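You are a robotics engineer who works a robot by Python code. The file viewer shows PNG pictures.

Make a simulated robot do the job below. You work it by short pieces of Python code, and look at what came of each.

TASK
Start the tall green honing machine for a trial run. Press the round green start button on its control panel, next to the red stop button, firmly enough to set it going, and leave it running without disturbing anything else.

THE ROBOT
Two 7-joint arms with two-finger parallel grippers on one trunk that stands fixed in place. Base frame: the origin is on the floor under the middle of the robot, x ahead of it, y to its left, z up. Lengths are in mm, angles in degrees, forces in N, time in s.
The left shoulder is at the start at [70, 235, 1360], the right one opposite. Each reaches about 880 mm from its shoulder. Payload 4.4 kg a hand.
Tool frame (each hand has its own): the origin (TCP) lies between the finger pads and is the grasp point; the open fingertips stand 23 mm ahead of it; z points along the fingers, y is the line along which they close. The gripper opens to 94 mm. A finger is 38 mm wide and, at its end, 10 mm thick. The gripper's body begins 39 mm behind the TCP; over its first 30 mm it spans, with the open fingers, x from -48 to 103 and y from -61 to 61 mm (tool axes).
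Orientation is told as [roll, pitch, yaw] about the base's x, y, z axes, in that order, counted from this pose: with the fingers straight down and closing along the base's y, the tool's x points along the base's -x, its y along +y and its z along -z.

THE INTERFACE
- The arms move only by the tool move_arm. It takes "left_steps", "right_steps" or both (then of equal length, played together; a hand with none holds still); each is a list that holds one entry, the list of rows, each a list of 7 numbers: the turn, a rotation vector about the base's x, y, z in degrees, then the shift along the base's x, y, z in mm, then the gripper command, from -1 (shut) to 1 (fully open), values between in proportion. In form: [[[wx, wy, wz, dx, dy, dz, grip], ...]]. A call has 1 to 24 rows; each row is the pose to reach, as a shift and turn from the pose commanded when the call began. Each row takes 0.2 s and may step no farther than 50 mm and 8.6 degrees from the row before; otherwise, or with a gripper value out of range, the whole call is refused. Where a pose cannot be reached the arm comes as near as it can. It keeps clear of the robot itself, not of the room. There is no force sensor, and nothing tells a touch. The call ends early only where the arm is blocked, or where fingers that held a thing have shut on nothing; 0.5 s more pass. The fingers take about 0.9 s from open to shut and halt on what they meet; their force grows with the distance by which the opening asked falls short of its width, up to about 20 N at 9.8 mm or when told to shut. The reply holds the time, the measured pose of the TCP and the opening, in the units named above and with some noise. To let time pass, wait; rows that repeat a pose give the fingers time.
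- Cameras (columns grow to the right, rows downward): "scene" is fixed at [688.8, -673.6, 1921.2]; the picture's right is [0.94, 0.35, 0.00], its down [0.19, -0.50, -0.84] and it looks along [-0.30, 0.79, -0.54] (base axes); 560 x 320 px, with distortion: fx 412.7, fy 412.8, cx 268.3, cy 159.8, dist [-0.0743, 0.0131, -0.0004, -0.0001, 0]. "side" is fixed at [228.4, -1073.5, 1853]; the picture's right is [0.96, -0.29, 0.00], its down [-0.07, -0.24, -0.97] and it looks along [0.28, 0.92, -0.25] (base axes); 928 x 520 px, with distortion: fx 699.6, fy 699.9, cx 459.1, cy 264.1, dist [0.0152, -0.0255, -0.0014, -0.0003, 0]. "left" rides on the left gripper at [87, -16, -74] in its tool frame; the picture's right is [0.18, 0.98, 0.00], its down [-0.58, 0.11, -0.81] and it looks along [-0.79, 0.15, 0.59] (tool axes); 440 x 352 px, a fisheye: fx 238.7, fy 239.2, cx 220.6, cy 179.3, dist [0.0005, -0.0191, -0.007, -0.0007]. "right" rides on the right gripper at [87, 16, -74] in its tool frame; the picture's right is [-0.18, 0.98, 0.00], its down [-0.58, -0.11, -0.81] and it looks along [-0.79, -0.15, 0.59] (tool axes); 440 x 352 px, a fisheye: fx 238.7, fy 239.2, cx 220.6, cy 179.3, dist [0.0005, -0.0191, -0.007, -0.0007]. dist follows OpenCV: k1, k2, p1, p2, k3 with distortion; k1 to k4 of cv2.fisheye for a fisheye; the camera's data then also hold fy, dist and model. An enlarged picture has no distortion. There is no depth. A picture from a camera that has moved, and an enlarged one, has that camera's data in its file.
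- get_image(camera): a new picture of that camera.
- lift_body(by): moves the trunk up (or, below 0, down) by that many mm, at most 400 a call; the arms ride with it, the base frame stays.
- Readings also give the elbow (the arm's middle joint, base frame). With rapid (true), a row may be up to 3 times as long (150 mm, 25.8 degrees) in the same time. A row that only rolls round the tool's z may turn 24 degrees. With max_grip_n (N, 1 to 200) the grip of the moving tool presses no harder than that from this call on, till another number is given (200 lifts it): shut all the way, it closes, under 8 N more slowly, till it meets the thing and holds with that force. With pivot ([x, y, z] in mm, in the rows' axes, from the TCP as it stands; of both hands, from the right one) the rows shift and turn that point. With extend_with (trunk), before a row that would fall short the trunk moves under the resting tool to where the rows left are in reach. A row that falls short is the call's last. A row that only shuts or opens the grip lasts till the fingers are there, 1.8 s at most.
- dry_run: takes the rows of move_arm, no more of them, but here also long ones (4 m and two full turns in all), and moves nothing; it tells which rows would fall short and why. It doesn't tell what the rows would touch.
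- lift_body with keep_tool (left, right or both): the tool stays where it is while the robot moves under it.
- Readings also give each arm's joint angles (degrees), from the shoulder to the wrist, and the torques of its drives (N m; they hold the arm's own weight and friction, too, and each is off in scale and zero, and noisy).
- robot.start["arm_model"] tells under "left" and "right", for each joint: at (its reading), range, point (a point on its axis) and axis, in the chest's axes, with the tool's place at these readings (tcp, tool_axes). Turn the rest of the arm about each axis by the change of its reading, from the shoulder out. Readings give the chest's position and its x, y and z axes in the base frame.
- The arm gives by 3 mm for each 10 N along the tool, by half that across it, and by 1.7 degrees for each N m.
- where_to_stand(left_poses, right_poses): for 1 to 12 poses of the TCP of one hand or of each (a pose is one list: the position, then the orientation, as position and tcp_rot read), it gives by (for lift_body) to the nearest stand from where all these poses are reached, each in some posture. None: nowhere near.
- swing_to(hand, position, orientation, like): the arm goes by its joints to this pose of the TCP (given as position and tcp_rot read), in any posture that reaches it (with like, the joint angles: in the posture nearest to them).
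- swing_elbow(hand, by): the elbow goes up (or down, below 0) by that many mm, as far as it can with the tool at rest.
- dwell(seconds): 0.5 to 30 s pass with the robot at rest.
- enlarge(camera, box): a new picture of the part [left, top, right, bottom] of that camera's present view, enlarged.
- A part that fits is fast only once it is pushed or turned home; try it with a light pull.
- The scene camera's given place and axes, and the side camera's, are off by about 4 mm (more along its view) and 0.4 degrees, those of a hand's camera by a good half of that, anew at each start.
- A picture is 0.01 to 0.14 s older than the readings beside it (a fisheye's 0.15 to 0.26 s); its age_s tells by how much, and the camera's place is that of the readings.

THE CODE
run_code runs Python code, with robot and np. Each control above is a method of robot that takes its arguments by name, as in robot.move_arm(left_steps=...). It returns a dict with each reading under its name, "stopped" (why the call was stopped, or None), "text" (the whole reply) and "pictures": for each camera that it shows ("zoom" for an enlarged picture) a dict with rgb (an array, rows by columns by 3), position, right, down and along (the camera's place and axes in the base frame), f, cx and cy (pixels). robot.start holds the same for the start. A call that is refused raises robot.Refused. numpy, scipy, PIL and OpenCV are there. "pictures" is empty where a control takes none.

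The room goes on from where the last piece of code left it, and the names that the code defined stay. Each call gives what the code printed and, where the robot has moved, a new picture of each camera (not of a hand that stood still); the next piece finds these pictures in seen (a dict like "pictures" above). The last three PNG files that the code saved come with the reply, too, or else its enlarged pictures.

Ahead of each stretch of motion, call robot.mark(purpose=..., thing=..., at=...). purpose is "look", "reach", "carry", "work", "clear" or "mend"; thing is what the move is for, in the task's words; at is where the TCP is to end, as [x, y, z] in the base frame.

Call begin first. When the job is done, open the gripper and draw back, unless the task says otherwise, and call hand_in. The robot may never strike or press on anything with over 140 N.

Request:
begin()

```text
The code runs in /workdir/runs/start0.
time: 0.0
left_position: [386.7, 36.0, 1564.2]
left_tcp_rot: [-0.1, 0.0, 0.2]
left_grip_width: 93.9
left_joint angles: [119.8, 49.3, -58.6, 97.3, -49.3, 111.0, -92.4]
left_joint torques: [20.41, 4.44, 7.55, -6.01, 0.26, 0.14, 0.19]
left_elbow: [347.2, 349.6, 1584.0]
right_position: [258.3, -185.4, 1564.0]
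right_tcp_rot: [0.0, 0.0, 0.0]
right_grip_width: 93.9
right_joint angles: [126.2, 79.2, -58.5, 120.5, -30.1, 110.0, -94.0]
right_joint torques: [13.87, -2.93, 5.53, -4.38, -0.04, -0.1, -0.01]
right_elbow: [218.9, -498.1, 1578.8]
trunk travel left (down, up): [-337.0, 51.0]
chest position: [29.9, 0.9, 1328.6]
chest axes: [[1.0, 0.0, -0.0019], [0.0, 1.0, 0.0], [0.0019, 0.0, 1.0]]
at 0 s; pictures: scene, right, left, side
```

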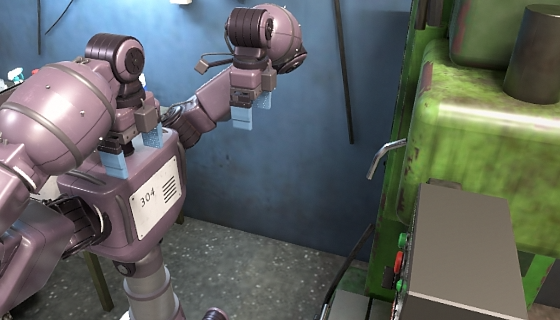

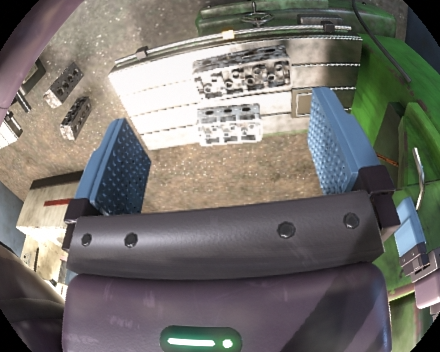

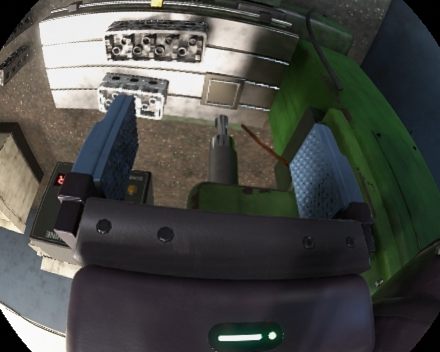

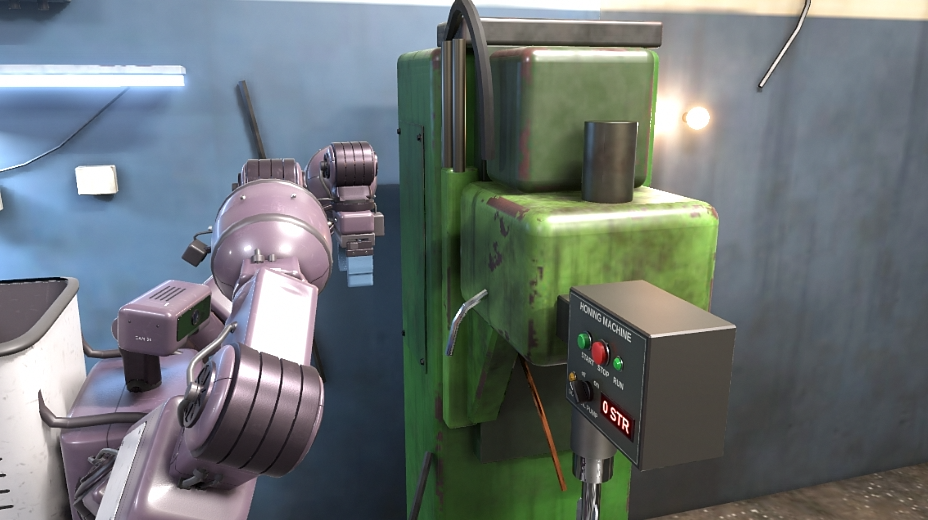

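```python
from PIL import Image
a=robot.enlarge(camera="side",box=[540,280,690,460])
b=robot.enlarge(camera="scene",box=[360,210,450,320])
za=a['pictures']['zoom'];zb=b['pictures']['zoom']
for z in (za,zb):
    print({k:(v if k!='rgb' else v.shape) for k,v in z.items()})
Image.fromarray(za['rgb']).save('a.png');Image.fromarray(zb['rgb']).save('b.png')
print(robot.start['arm_model'])
```

```text
{'position': array([  228.4, -1073.5,  1853. ]), 'right': array([ 0.9558, -0.294 ,  0.    ]), 'down': array([-0.0746, -0.2425, -0.9673]), 'along': array([ 0.2844,  0.9245, -0.2537]), 'f': 2016.0, 'cx': 14.9, 'cy': -46.0, 'age_s': 0.068, 'rgb': (518, 928, 3)}
{'position': array([ 688.8, -673.6, 1921.2]), 'right': array([0.9362, 0.3515, 0.    ]), 'down': array([ 0.1891, -0.5036, -0.843 ]), 'along': array([-0.2963,  0.7892, -0.538 ]), 'f': 1152.3, 'cx': -109.2, 'cy': -141.0, 'age_s': 0.094, 'rgb': (318, 560, 3)}
{'left': {'at': [119.79, 49.27, -58.57, 97.32, -49.32, 110.96, -92.41], 'range': [[-66.0, 170.0], [-23.0, 147.0], [-147.0, 147.0], [2.0, 144.0], [-164.0, 164.0], [-115.0, 115.0], [-172.0, 172.0]], 'point': [[20.0, 170.8, 0.0], [39.0, 235.1, 31.2], [121.6, 278.1, 94.0], [318.5, 350.3, 254.3], [346.5, 255.6, 313.3], [355.8, 36.5, 397.7], [355.9, 36.4, 342.7]], 'axis': [[0.0, -0.9553, -0.2955], [-0.4968, -0.2565, 0.8291], [-0.7353, -0.3831, -0.5591], [0.6643, -0.2439, -0.7066], [-0.0395, 0.9325, -0.359], [0.9991, 0.043, 0.0019], [-0.002, 0.0013, 1.0]], 'slides': [False, False, False, False, False, False, False], 'tcp': [356.1, 36.3, 235.7], 'tool_axes': [[-1.0, -0.0009, -0.002], [-0.0009, 1.0, -0.0013], [0.002, -0.0013, -1.0]]}, 'right': {'at': [126.16, 79.18, -58.49, 120.47, -30.14, 110.04, -94.04], 'range': [[-66.0, 170.0], [-23.0, 147.0], [-147.0, 147.0], [2.0, 144.0], [-164.0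, 164.0], [-115.0, 115.0], [-172.0, 172.0]], 'point': [[20.0, -170.8, 0.0], [37.6, -234.5, 33.2], [80.2, -320.1, 92.2], [189.1, -499.4, 252.4], [211.5, -406.4, 316.3], [227.0, -186.3, 397.3], [227.1, -186.2, 342.3]], 'axis': [[0.0, -0.9553, 0.2955], [0.59, -0.2386, -0.7713], [0.3791, -0.7616, 0.5256], [-0.8756, -0.1115, 0.47], [0.0658, 0.9364, 0.3446], [-0.9975, 0.0706, -0.0016], [0.0017, 0.0019, -1.0]], 'slides': [False, False, False, False, False, False, False], 'tcp': [227.2, -186.0, 235.3], 'tool_axes': [[-1.0, 0.0002, -0.0017], [0.0002, 1.0, 0.0019], [0.0017, 0.0019, -1.0]]}}
at 0 s; pictures: a.png, b.png
```

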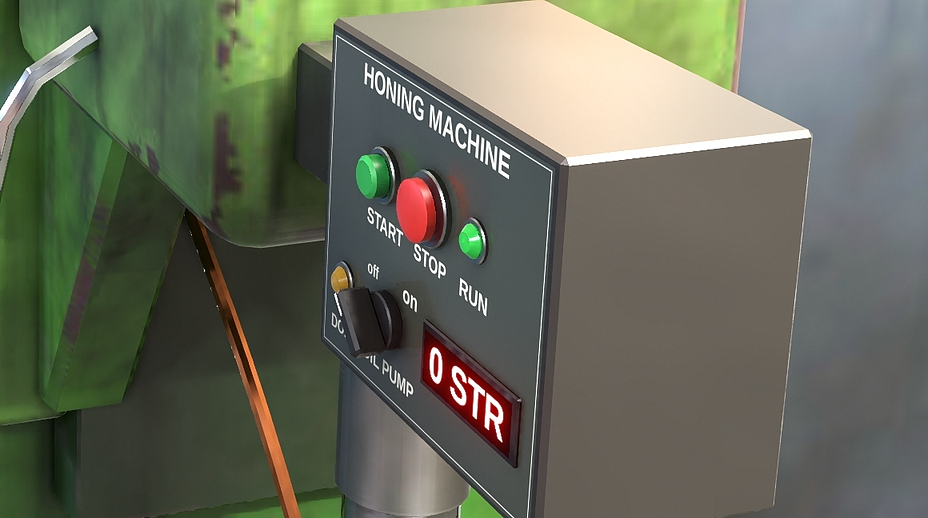

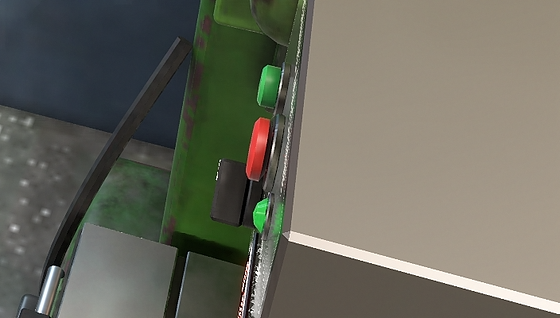

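```python
a2=robot.enlarge(camera="side",box=[560,320,640,380])['pictures']['zoom']
b2=robot.enlarge(camera="scene",box=[375,225,440,285])['pictures']['zoom']
b3=robot.enlarge(camera="scene",box=[370,170,550,320])['pictures']['zoom']
for z in (a2,b2,b3):
    print({k:(v if k!='rgb' else v.shape) for k,v in z.items()})
Image.fromarray(a2['rgb']).save('a.png');Image.fromarray(b2['rgb']).resize((1120,b2['rgb'].shape[0]*2),Image.LANCZOS).save('b.png');Image.fromarray(b3['rgb']).resize((1120,b3['rgb'].shape[0]*2),Image.LANCZOS).save('c.png')
```

```text
{'position': array([  228.4, -1073.5,  1853. ]), 'right': array([ 0.9558, -0.294 ,  0.    ]), 'down': array([-0.0746, -0.2425, -0.9673]), 'along': array([ 0.2844,  0.9245, -0.2537]), 'f': 6045.3, 'cx': -753.0, 'cy': -483.2, 'age_s': 0.068, 'rgb': (518, 928, 3)}
{'position': array([ 688.8, -673.6, 1921.2]), 'right': array([0.9362, 0.3515, 0.    ]), 'down': array([ 0.1891, -0.5036, -0.843 ]), 'along': array([-0.2963,  0.7892, -0.538 ]), 'f': 2116.9, 'cx': -444.9, 'cy': -337.1, 'age_s': 0.094, 'rgb': (318, 560, 3)}
{'position': array([ 688.8, -673.6, 1921.2]), 'right': array([0.9362, 0.3515, 0.    ]), 'down': array([ 0.1891, -0.5036, -0.843 ]), 'along': array([-0.2963,  0.7892, -0.538 ]), 'f': 833.6, 'cx': -59.6, 'cy': -20.9, 'age_s': 0.094, 'rgb': (318, 560, 3)}
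at 0 s; pictures: a.png, b.png, c.png
```

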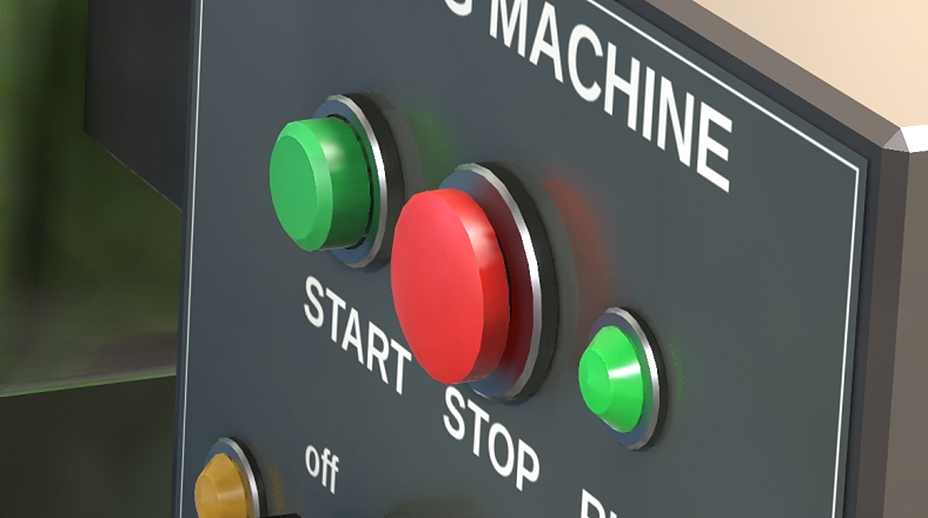

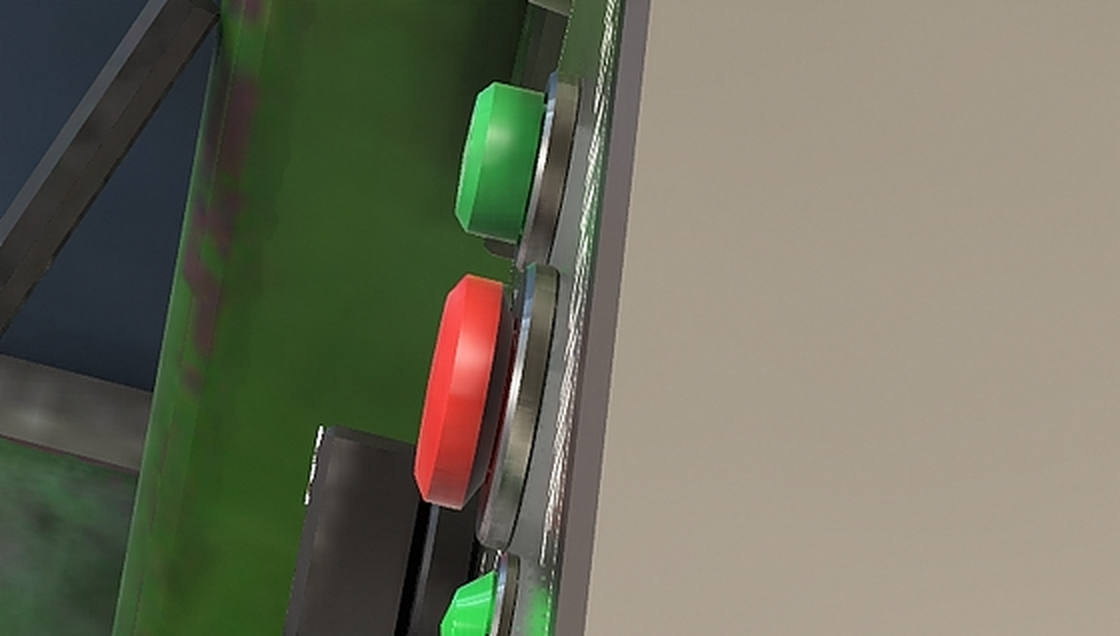

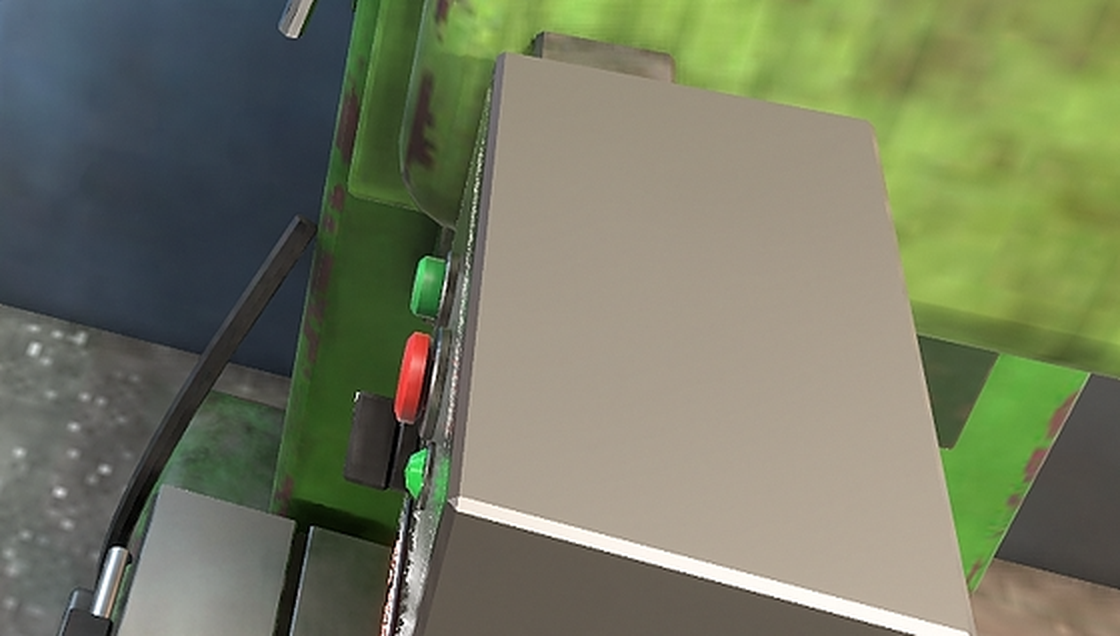

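```python
def ray(z,u,v):
    d=z['along']+z['right']*(u-z['cx'])/z['f']+z['down']*(v-z['cy'])/z['f']
    return np.array(z['position']),d/np.linalg.norm(d)
def tri(*rs):
    A=np.zeros((3,3));b=np.zeros(3)
    for o,d in rs:
        M=np.eye(3)-np.outer(d,d);A+=M;b+=M@o
    p=np.linalg.solve(A,b)
    return p,[round(float(np.linalg.norm(np.cross(p-o,d))),1) for o,d in rs]
def proj(z,p):
    q=np.array(p)-z['position'];w=q@z['along']
    return np.array([z['cx']+z['f']*(q@z['right'])/w,z['cy']+z['f']*(q@z['down'])/w])
np.set_printoptions(precision=2,suppress=True)
G=tri(ray(a2,293,186),ray(b2,466/2,155/2));print('green',G)
R=tri(ray(a2,437,287),ray(b2,431/2,385/2));print('red',R)
print('run',tri(ray(a2,593,379),ray(b3,406/2,470/2)))
c1=tri(ray(za,338,20),ray(b3,502/2,54/2));print('top far front',c1)
c2=tri(ray(za,566,160),ray(b3,456/2,502/2));print('top near front',c2)
c3=tri(ray(za,810,132),ray(b3,973/2,633/2));print('top near back',c3)
print(c2[0]-c1[0],c3[0]-c2[0])
print('diam',132/6045*np.linalg.norm(G[0]-a2['position']),196/6045*np.linalg.norm(R[0]-a2['position']))
print('knob',tri(ray(za,340,292),ray(zb,219,160)))
l=robot.enlarge(camera="left",box=[10,140,170,280])['pictures']['zoom']
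Image.fromarray(l['rgb']).resize((880,704),Image.LANCZOS).save('a.png')
```

```text
green (array([ 715.39, -140.41, 1455.  ]), [0.5, 0.5])
red (array([ 715.58, -194.05, 1456.42]), [0.1, 0.1])
run (array([ 721.74, -238.03, 1455.88]), [0.3, 0.3])
top far front (array([ 731.79,  -67.93, 1522.82]), [0.2, 0.2])
top near front (array([ 731.8 , -307.68, 1523.12]), [0.5, 0.5])
top near back (array([ 867.9 , -303.76, 1521.82]), [0.7, 0.7])
[   0.01 -239.75    0.3 ] [136.1    3.92  -1.3 ]
diam 24.571611131429805 35.042176754125144
knob (array([ 702.57, -142.72, 1390.12]), [0.1, 0.1])
at 0 s; pictures: a.png
```

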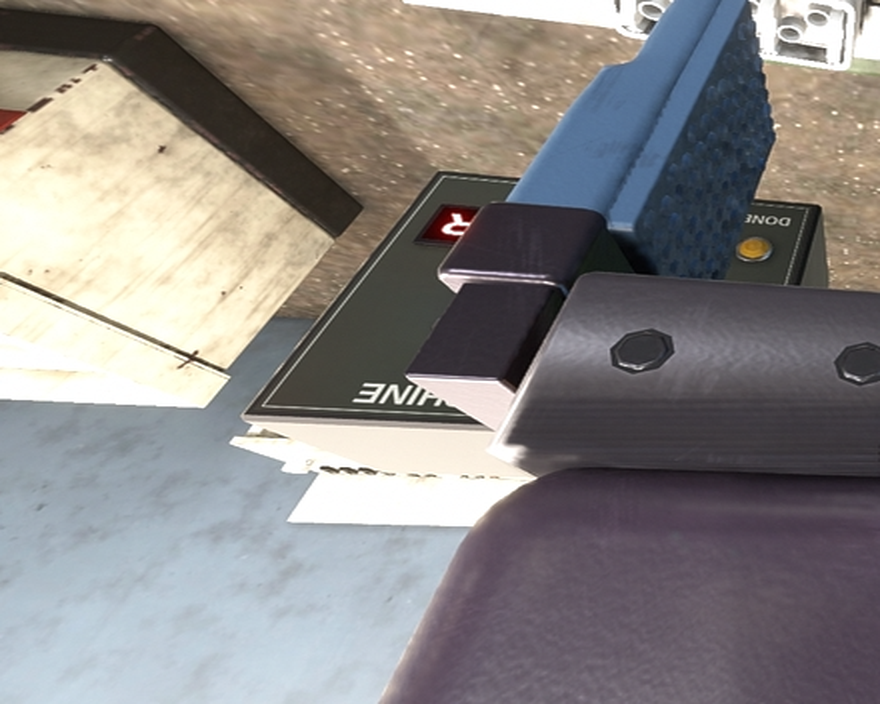

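```python
p0=np.array(robot.start['right_position'])
def rows_to(dp,rv,n,g0,g1):
    out=[]
    for i in range(1,n+1):
        t=i/n; s=t*t*(3-2*t)
        g=g0+(g1-g0)*min(1,t*1.5)
        out.append([*(np.array(rv)*s),*(np.array(dp)*s),g])
    return [[list(map(float,r)) for r in out]]
pre=np.array([640,-140.4,1455])
rows=rows_to(pre-p0,[0,-90,0],17,1,-1)
d=robot.dry_run(right_steps=[rows[0]+[[0,-90,0,*map(float,np.array([705,-140.4,1455])-p0),-1]]])
print(d['text'])
print(robot.where_to_stand(right_poses=[[640,-140,1455,0,-90,0],[705,-140,1455,0,-90,0]])['text'])
```

```text
every row is in reach
by: 0.0
at 0 s; pictures: scene, side
```

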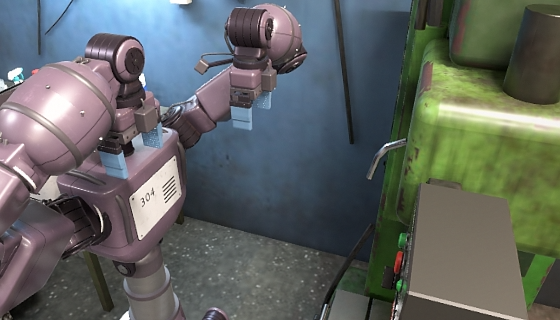

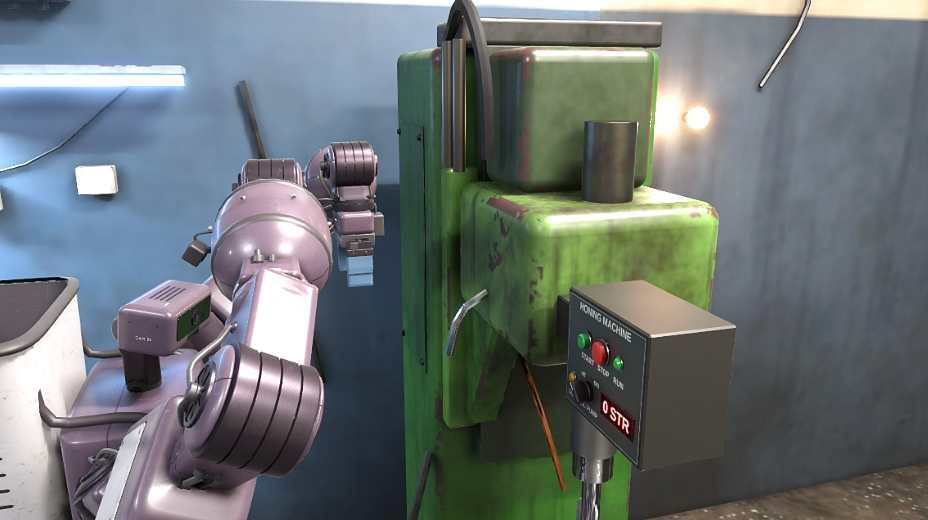

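```python
e=robot.enlarge(camera="side",box=[420,270,520,370])['pictures']['zoom']
f=robot.enlarge(camera="scene",box=[350,125,430,195])['pictures']['zoom']
s=seen['side'];c=seen['scene']
print(tri(ray(s,450,354),ray(b3,145,17)),tri(ray(s,485,293),ray(c,406,143)))
```

```text
(array([ 623.47,  272.56, 1283.87]), [2.2, 2.2]) (array([ 695.94,  255.86, 1418.69]), [2.5, 2.5])
at 0 s; pictures: 011_zoom.png, 012_zoom.png
```

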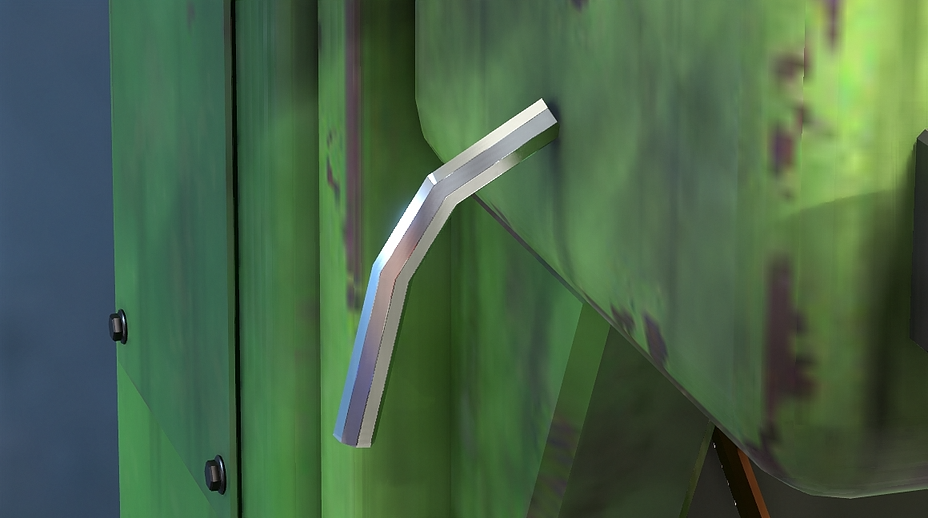

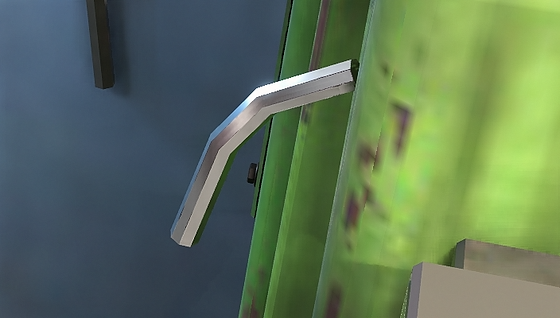

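```python
pre=np.array([660,-140.4,1455])
rows=rows_to(pre-p0,[0,-90,0],17,1,-1)
robot.mark(purpose="reach",thing="round green start button",at=pre.tolist())
r=robot.move_arm(right_steps=rows)
print(r['text'])
a4=robot.enlarge(camera="side",box=[520,310,630,380])['pictures']['zoom']
b4=robot.enlarge(camera="scene",box=[340,205,430,275])['pictures']['zoom']
h4=robot.enlarge(camera="right",box=[140,40,300,180])['pictures']['zoom']
Image.fromarray(a4['rgb']).save('a.png')
for z,n in ((b4,'b.png'),(h4,'c.png')):
    im=Image.fromarray(z['rgb']);im.resize((im.width*2,im.height*2),Image.LANCZOS).save(n)
```

```text
time: 3.9
left_position: [386.3, 36.2, 1564.3]
left_tcp_rot: [-0.1, 0.0, 0.2]
left_grip_width: 93.9
left_joint angles: [119.8, 49.3, -58.6, 97.4, -49.3, 110.9, -92.4]
left_joint torques: [20.5, 4.5, 6.91, -5.77, 0.12, 0.17, 0.25]
left_elbow: [352.8, 350.4, 1582.9]
right_position: [659.2, -139.3, 1455.5]
right_tcp_rot: [-109.5, -89.7, 109.5]
right_grip_width: 0.2
right_joint angles: [97.0, 62.1, -78.1, 113.6, -164.0, 71.1, -87.1]
right_joint torques: [28.27, 7.67, 11.67, -1.53, -0.82, 0.01, 0.06]
right_elbow: [355.0, -458.5, 1465.4]
right joints allow a turn about the tool's z of: [260.0, -140.0]
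trunk travel left (down, up): [-337.0, 51.0]
chest position: [29.6, 1.1, 1328.8]
chest axes: [[1.0, 0.0, -0.0016], [0.0, 1.0, -0.0001], [0.0016, 0.0001, 1.0]]
at 4 s; pictures: scene, right, side, a.png, b.png, c.png
```

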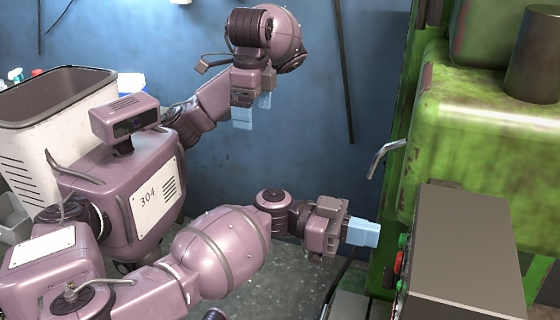

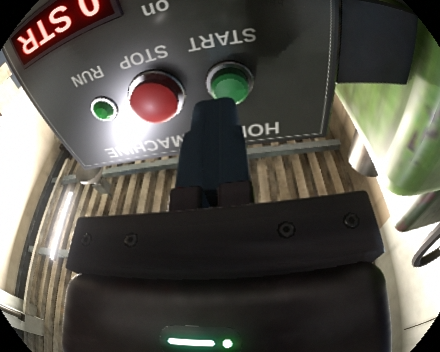

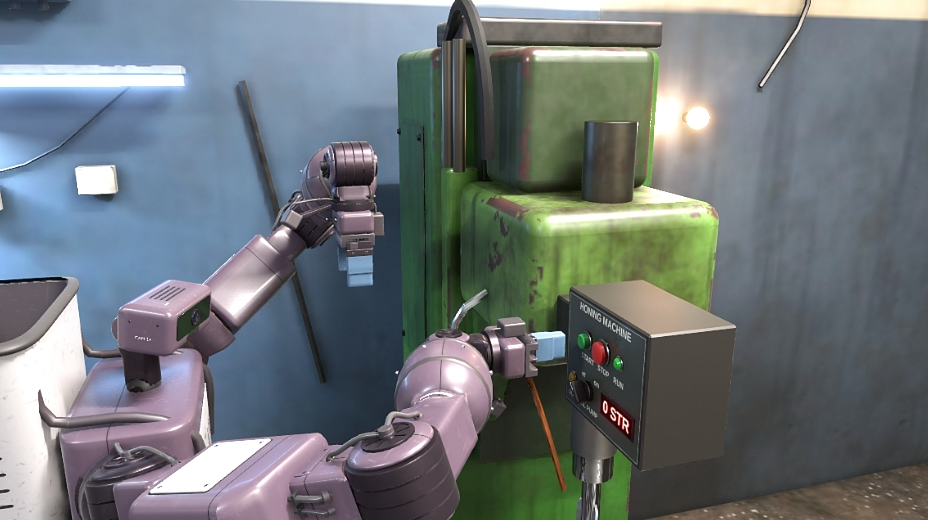

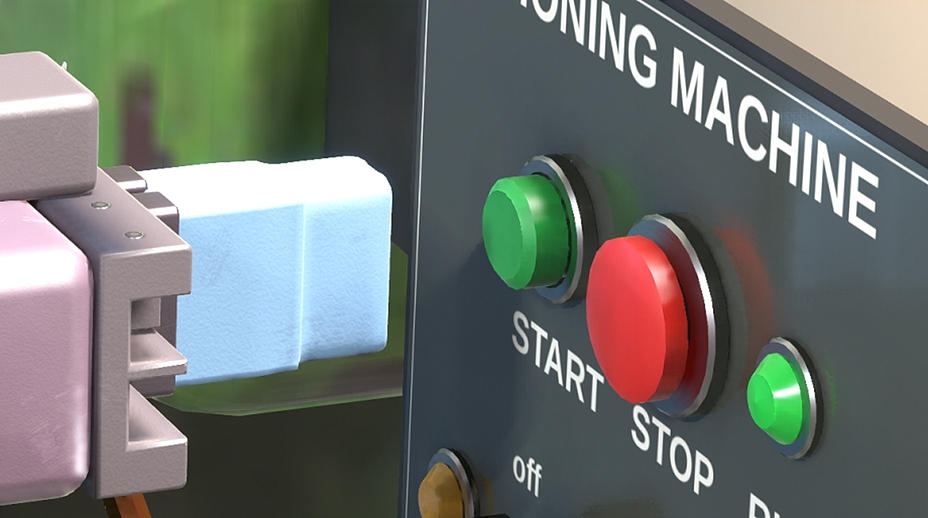

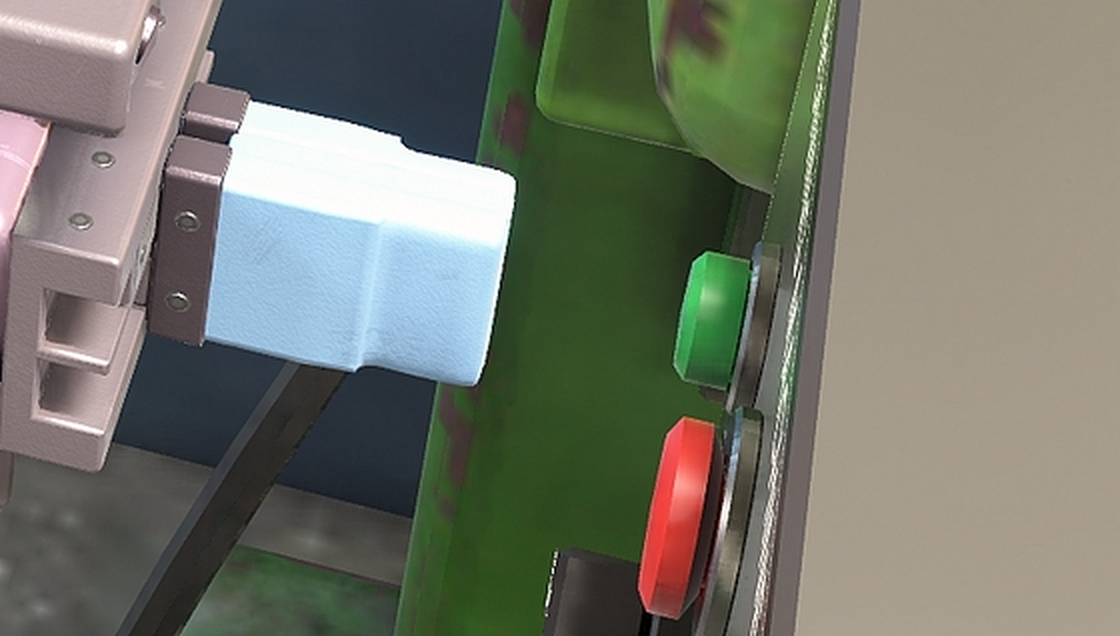

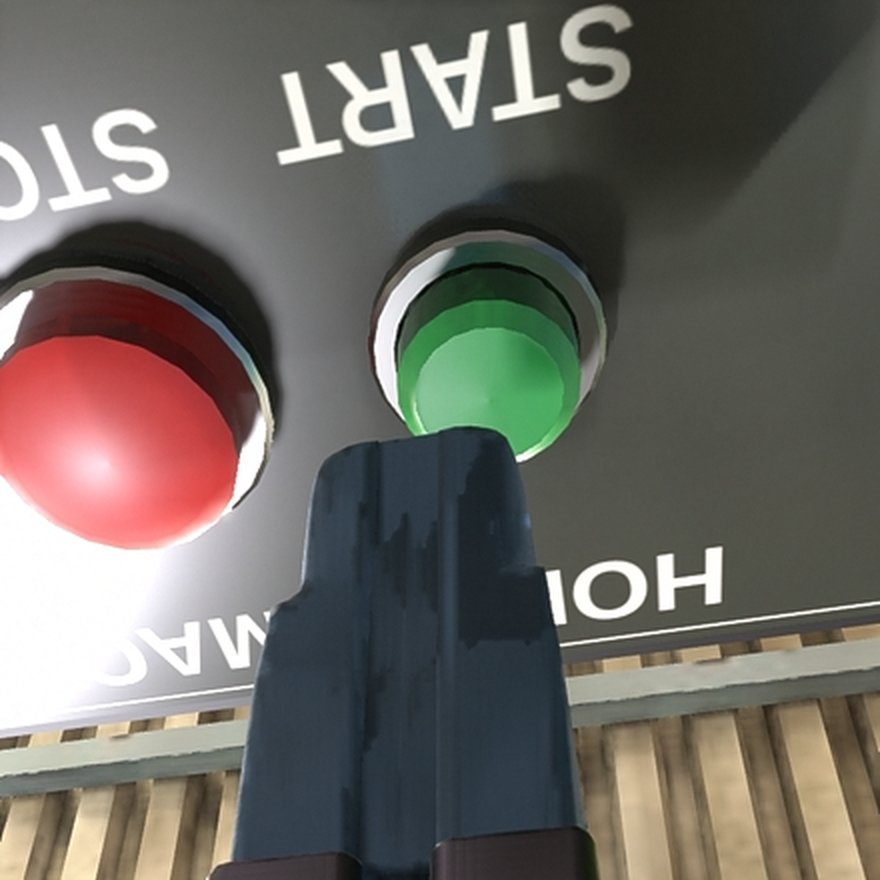

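```python
gh=ray(h4,489/2,390/2)
print(tri(gh,ray(a4,502,234),ray(b4,683/2,316/2)), tri(ray(a4,502,234),ray(b4,683/2,316/2)))
o,d=gh
for x in (712,715,718):print(o+d*(x-o[0])/d[0])
print('tip',tri(ray(a4,376,252),ray(b4,500/2,280/2)))
tip=np.array(r['right_position'])+[23,0,0]
print(tip,proj(a4,tip),proj(b4,tip)*2,proj(h4,tip+[0,0,-19])*2)
print('collar',tri(ray(a4,552,229),ray(b4,744/2,322/2)))
print(robot.dry_run(right_steps=[[[0,0,0,20,0,0,-1],[0,0,0,45,0,0,-1]]])['text'])
```

```text
(array([ 717.12, -134.38, 1451.24]), [1.1, 1.8, 2.2]) (array([ 715.4 , -140.51, 1454.83]), [0.7, 0.7])
[ 712.   -132.93 1447.89]
[ 715.   -133.14 1449.8 ]
[ 718.   -133.34 1451.71]
tip (array([ 683.29, -145.27, 1456.56]), [0.2, 0.2])
[ 682.2 -139.3 1455.5] [359.71 248.08] [497.23 261.07] [419.35 468.49]
collar (array([ 726.43, -140.19, 1455.39]), [0.4, 0.4])
every row is in reach
at 4 s; pictures: scene, side
```

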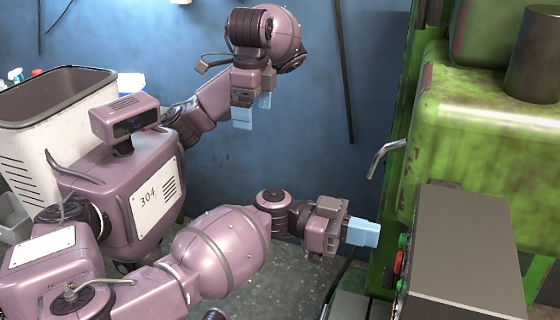

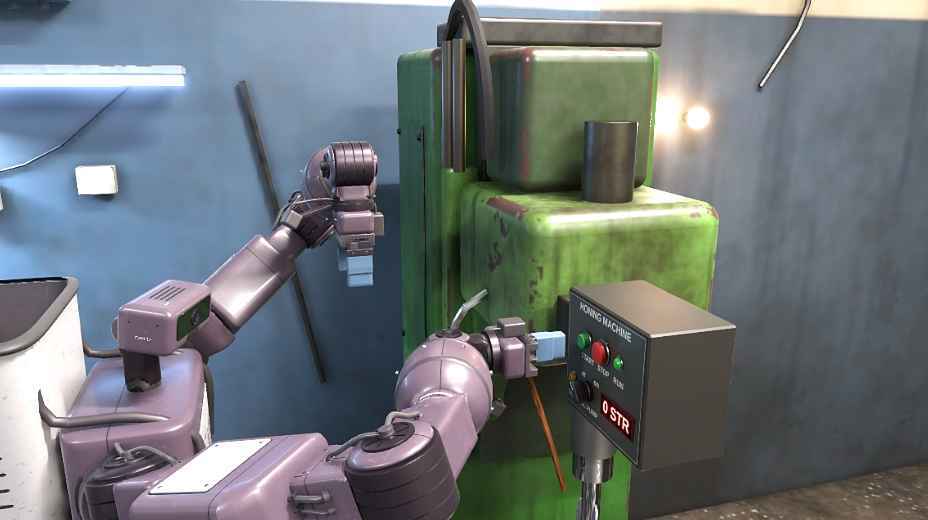

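```python
robot.mark(purpose="work",thing="round green start button",at=(pre+[43,5.5,-3]).tolist())
rows=[[0,0,0,x,y,z,-1] for x,y,z in [(11,3,-1.5),(23,5.5,-3),(31,5.5,-3),(36,5.5,-3),(40,5.5,-3),(43,5.5,-3)]]
r=robot.move_arm(right_steps=[rows])
print(r['text'],r['stopped'])
a5=robot.enlarge(camera="side",box=[530,310,670,450])['pictures']['zoom']
b5=robot.enlarge(camera="scene",box=[340,205,430,275])['pictures']['zoom']
Image.fromarray(a5['rgb']).save('a.png')
im=Image.fromarray(b5['rgb']);im.resize((im.width*2,im.height*2),Image.LANCZOS).save('b.png')
```

```text
time: 5.6
left_position: [385.5, 37.0, 1565.1]
left_tcp_rot: [-0.1, -0.1, 0.1]
left_grip_width: 93.9
left_joint angles: [119.7, 49.3, -58.6, 97.4, -49.3, 110.9, -92.4]
left_joint torques: [20.69, 4.89, 7.03, -5.84, 0.05, 0.03, 0.25]
left_elbow: [352.8, 350.4, 1582.9]
right_position: [696.7, -134.7, 1454.1]
right_tcp_rot: [-104.0, -89.8, 103.9]
right_grip_width: 0.2
right_joint angles: [103.5, 59.2, -88.2, 105.7, -163.8, 64.8, -81.5]
right_joint torques: [28.93, 6.17, 10.91, -3.95, -0.93, -0.21, 0.01]
right_elbow: [363.3, -430.6, 1488.9]
right joints allow a turn about the tool's z of: [260.0, -140.0]
trunk travel left (down, up): [-337.0, 51.0]
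chest position: [28.8, -0.4, 1330.4]
chest axes: [[1.0, 0.0, -0.0004], [0.0, 1.0, 0.0002], [0.0004, -0.0002, 1.0]] None
at 7 s; pictures: scene, right, side, a.png, b.png
```

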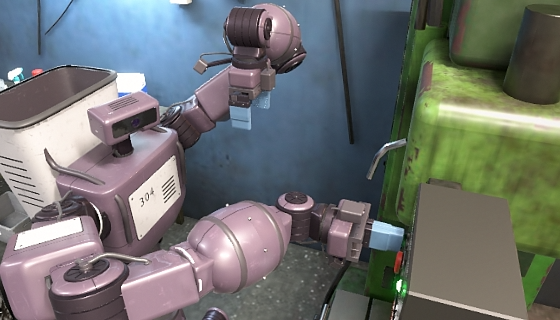

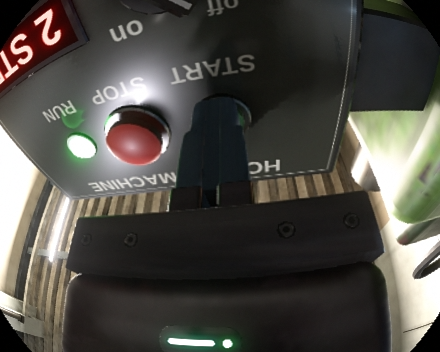

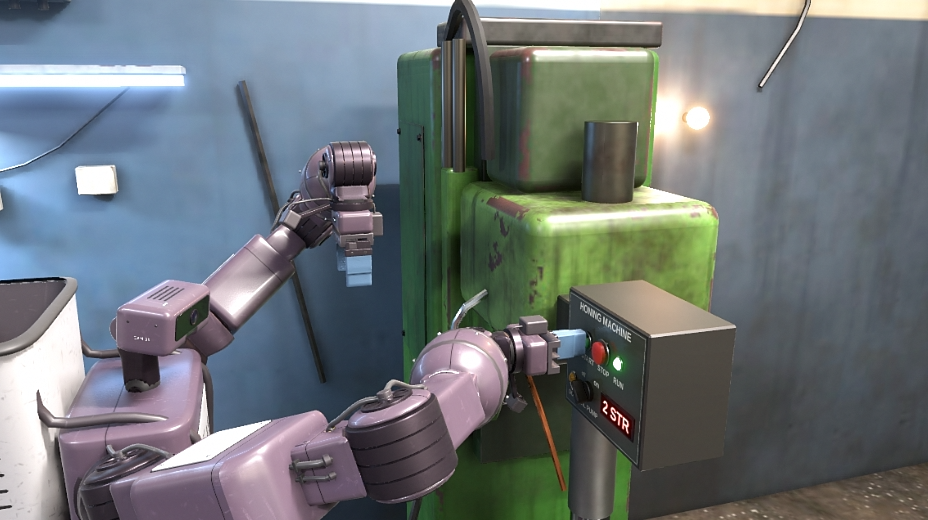

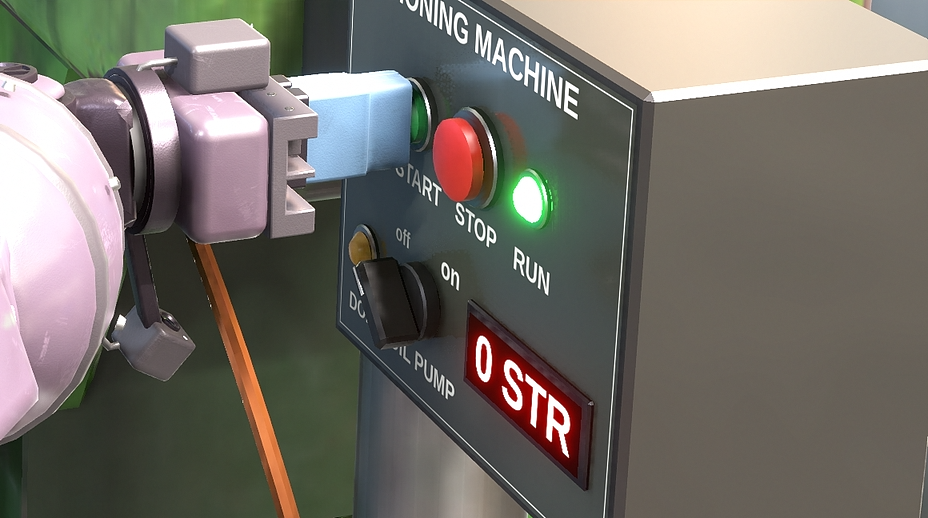

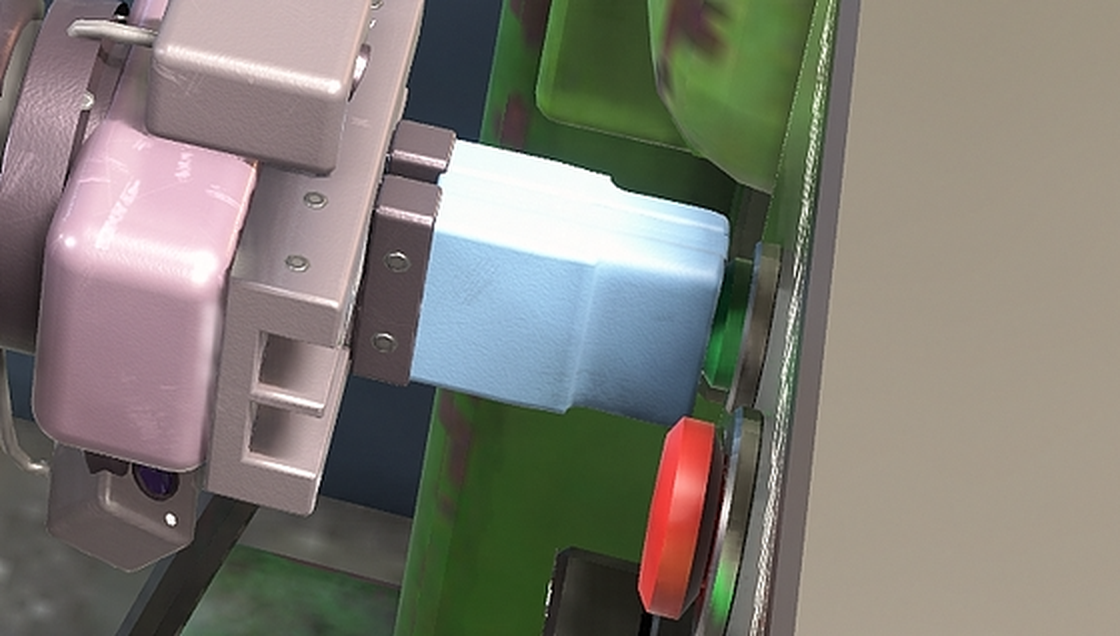

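```python
robot.mark(purpose="clear",thing="round green start button",at=(pre+[43-160,5.5,-3]).tolist())
rows=[[0,0,0,x,0,0,g] for x,g in [(-12,-1),(-38,-1),(-72,-0.5),(-108,0.1),(-140,0.6),(-160,1)]]
print(robot.dry_run(right_steps=[rows])['text'])
r=robot.move_arm(right_steps=[rows])
print(r['text'],r['stopped'])
a6=robot.enlarge(camera="side",box=[530,280,690,520])['pictures']['zoom']
```

```text
every row is in reach
time: 10.8
left_position: [387.0, 36.2, 1564.2]
left_tcp_rot: [-0.1, 0.0, 0.2]
left_grip_width: 93.9
left_joint angles: [119.8, 49.3, -58.6, 97.3, -49.3, 111.0, -92.4]
left_joint torques: [21.04, 4.66, 7.03, -6.42, 0.22, 0.22, 0.19]
left_elbow: [352.8, 350.4, 1582.9]
right_position: [542.8, -134.1, 1450.6]
right_tcp_rot: [-96.7, -90.0, 96.9]
right_grip_width: 94.1
right_joint angles: [107.3, 68.2, -85.6, 134.4, -159.4, 84.4, -77.7]
right_joint torques: [23.81, 3.65, 9.85, -2.47, -0.92, 0.18, -0.01]
right_elbow: [318.0, -474.6, 1509.8]
right joints allow a turn about the tool's z of: [270.0, -140.0]
trunk travel left (down, up): [-337.0, 51.0]
chest position: [31.7, 0.6, 1330.3]
chest axes: [[1.0, 0.0, -0.0021], [0.0, 1.0, -0.0001], [0.0021, 0.0001, 1.0]] None
at 12 s; pictures: scene, right, side, 026_zoom.png
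```

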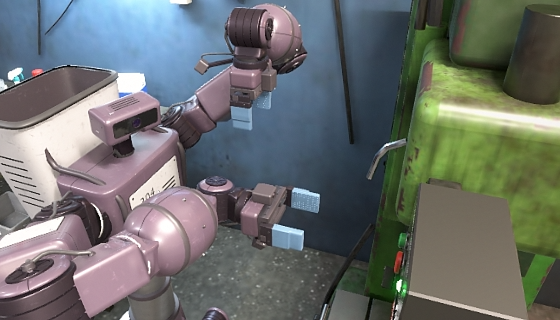

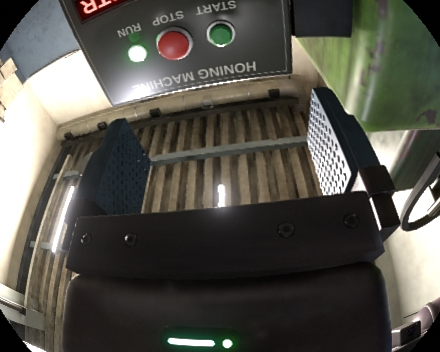

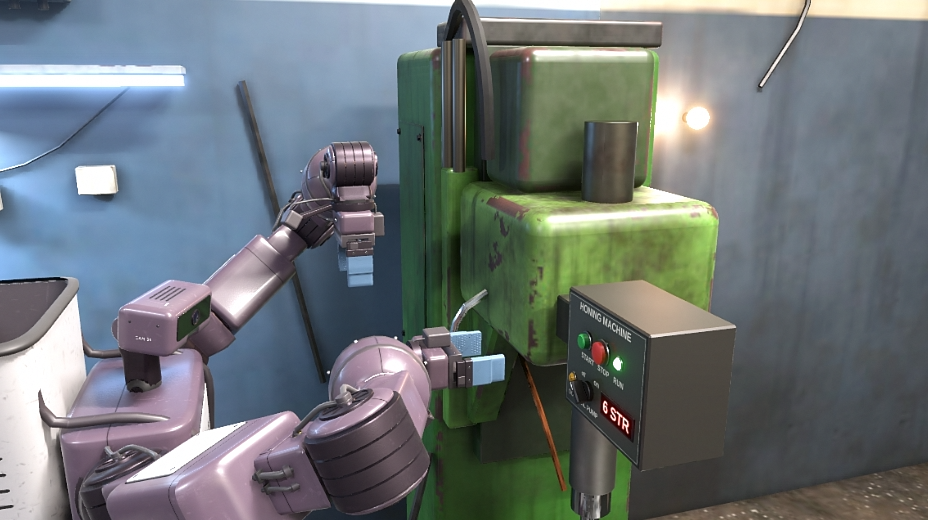

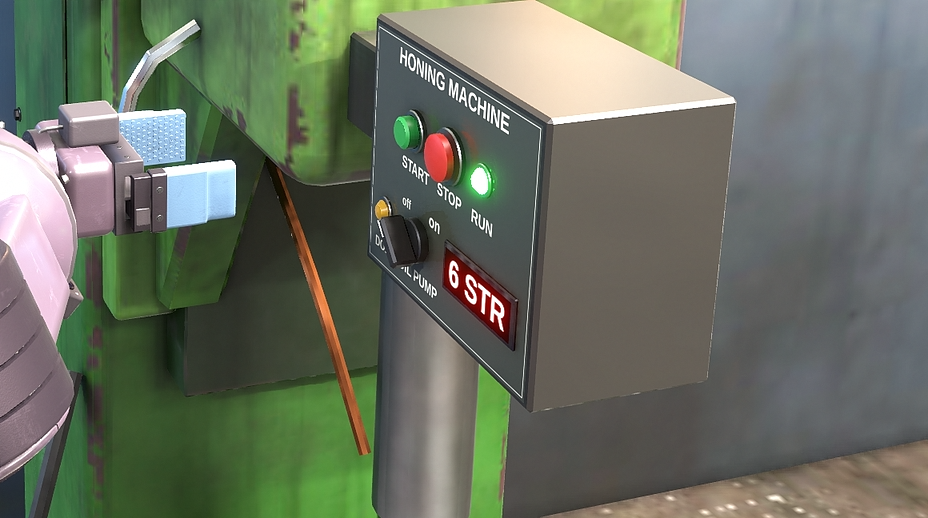

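Request:
hand_in()

```text
Handed in.
```

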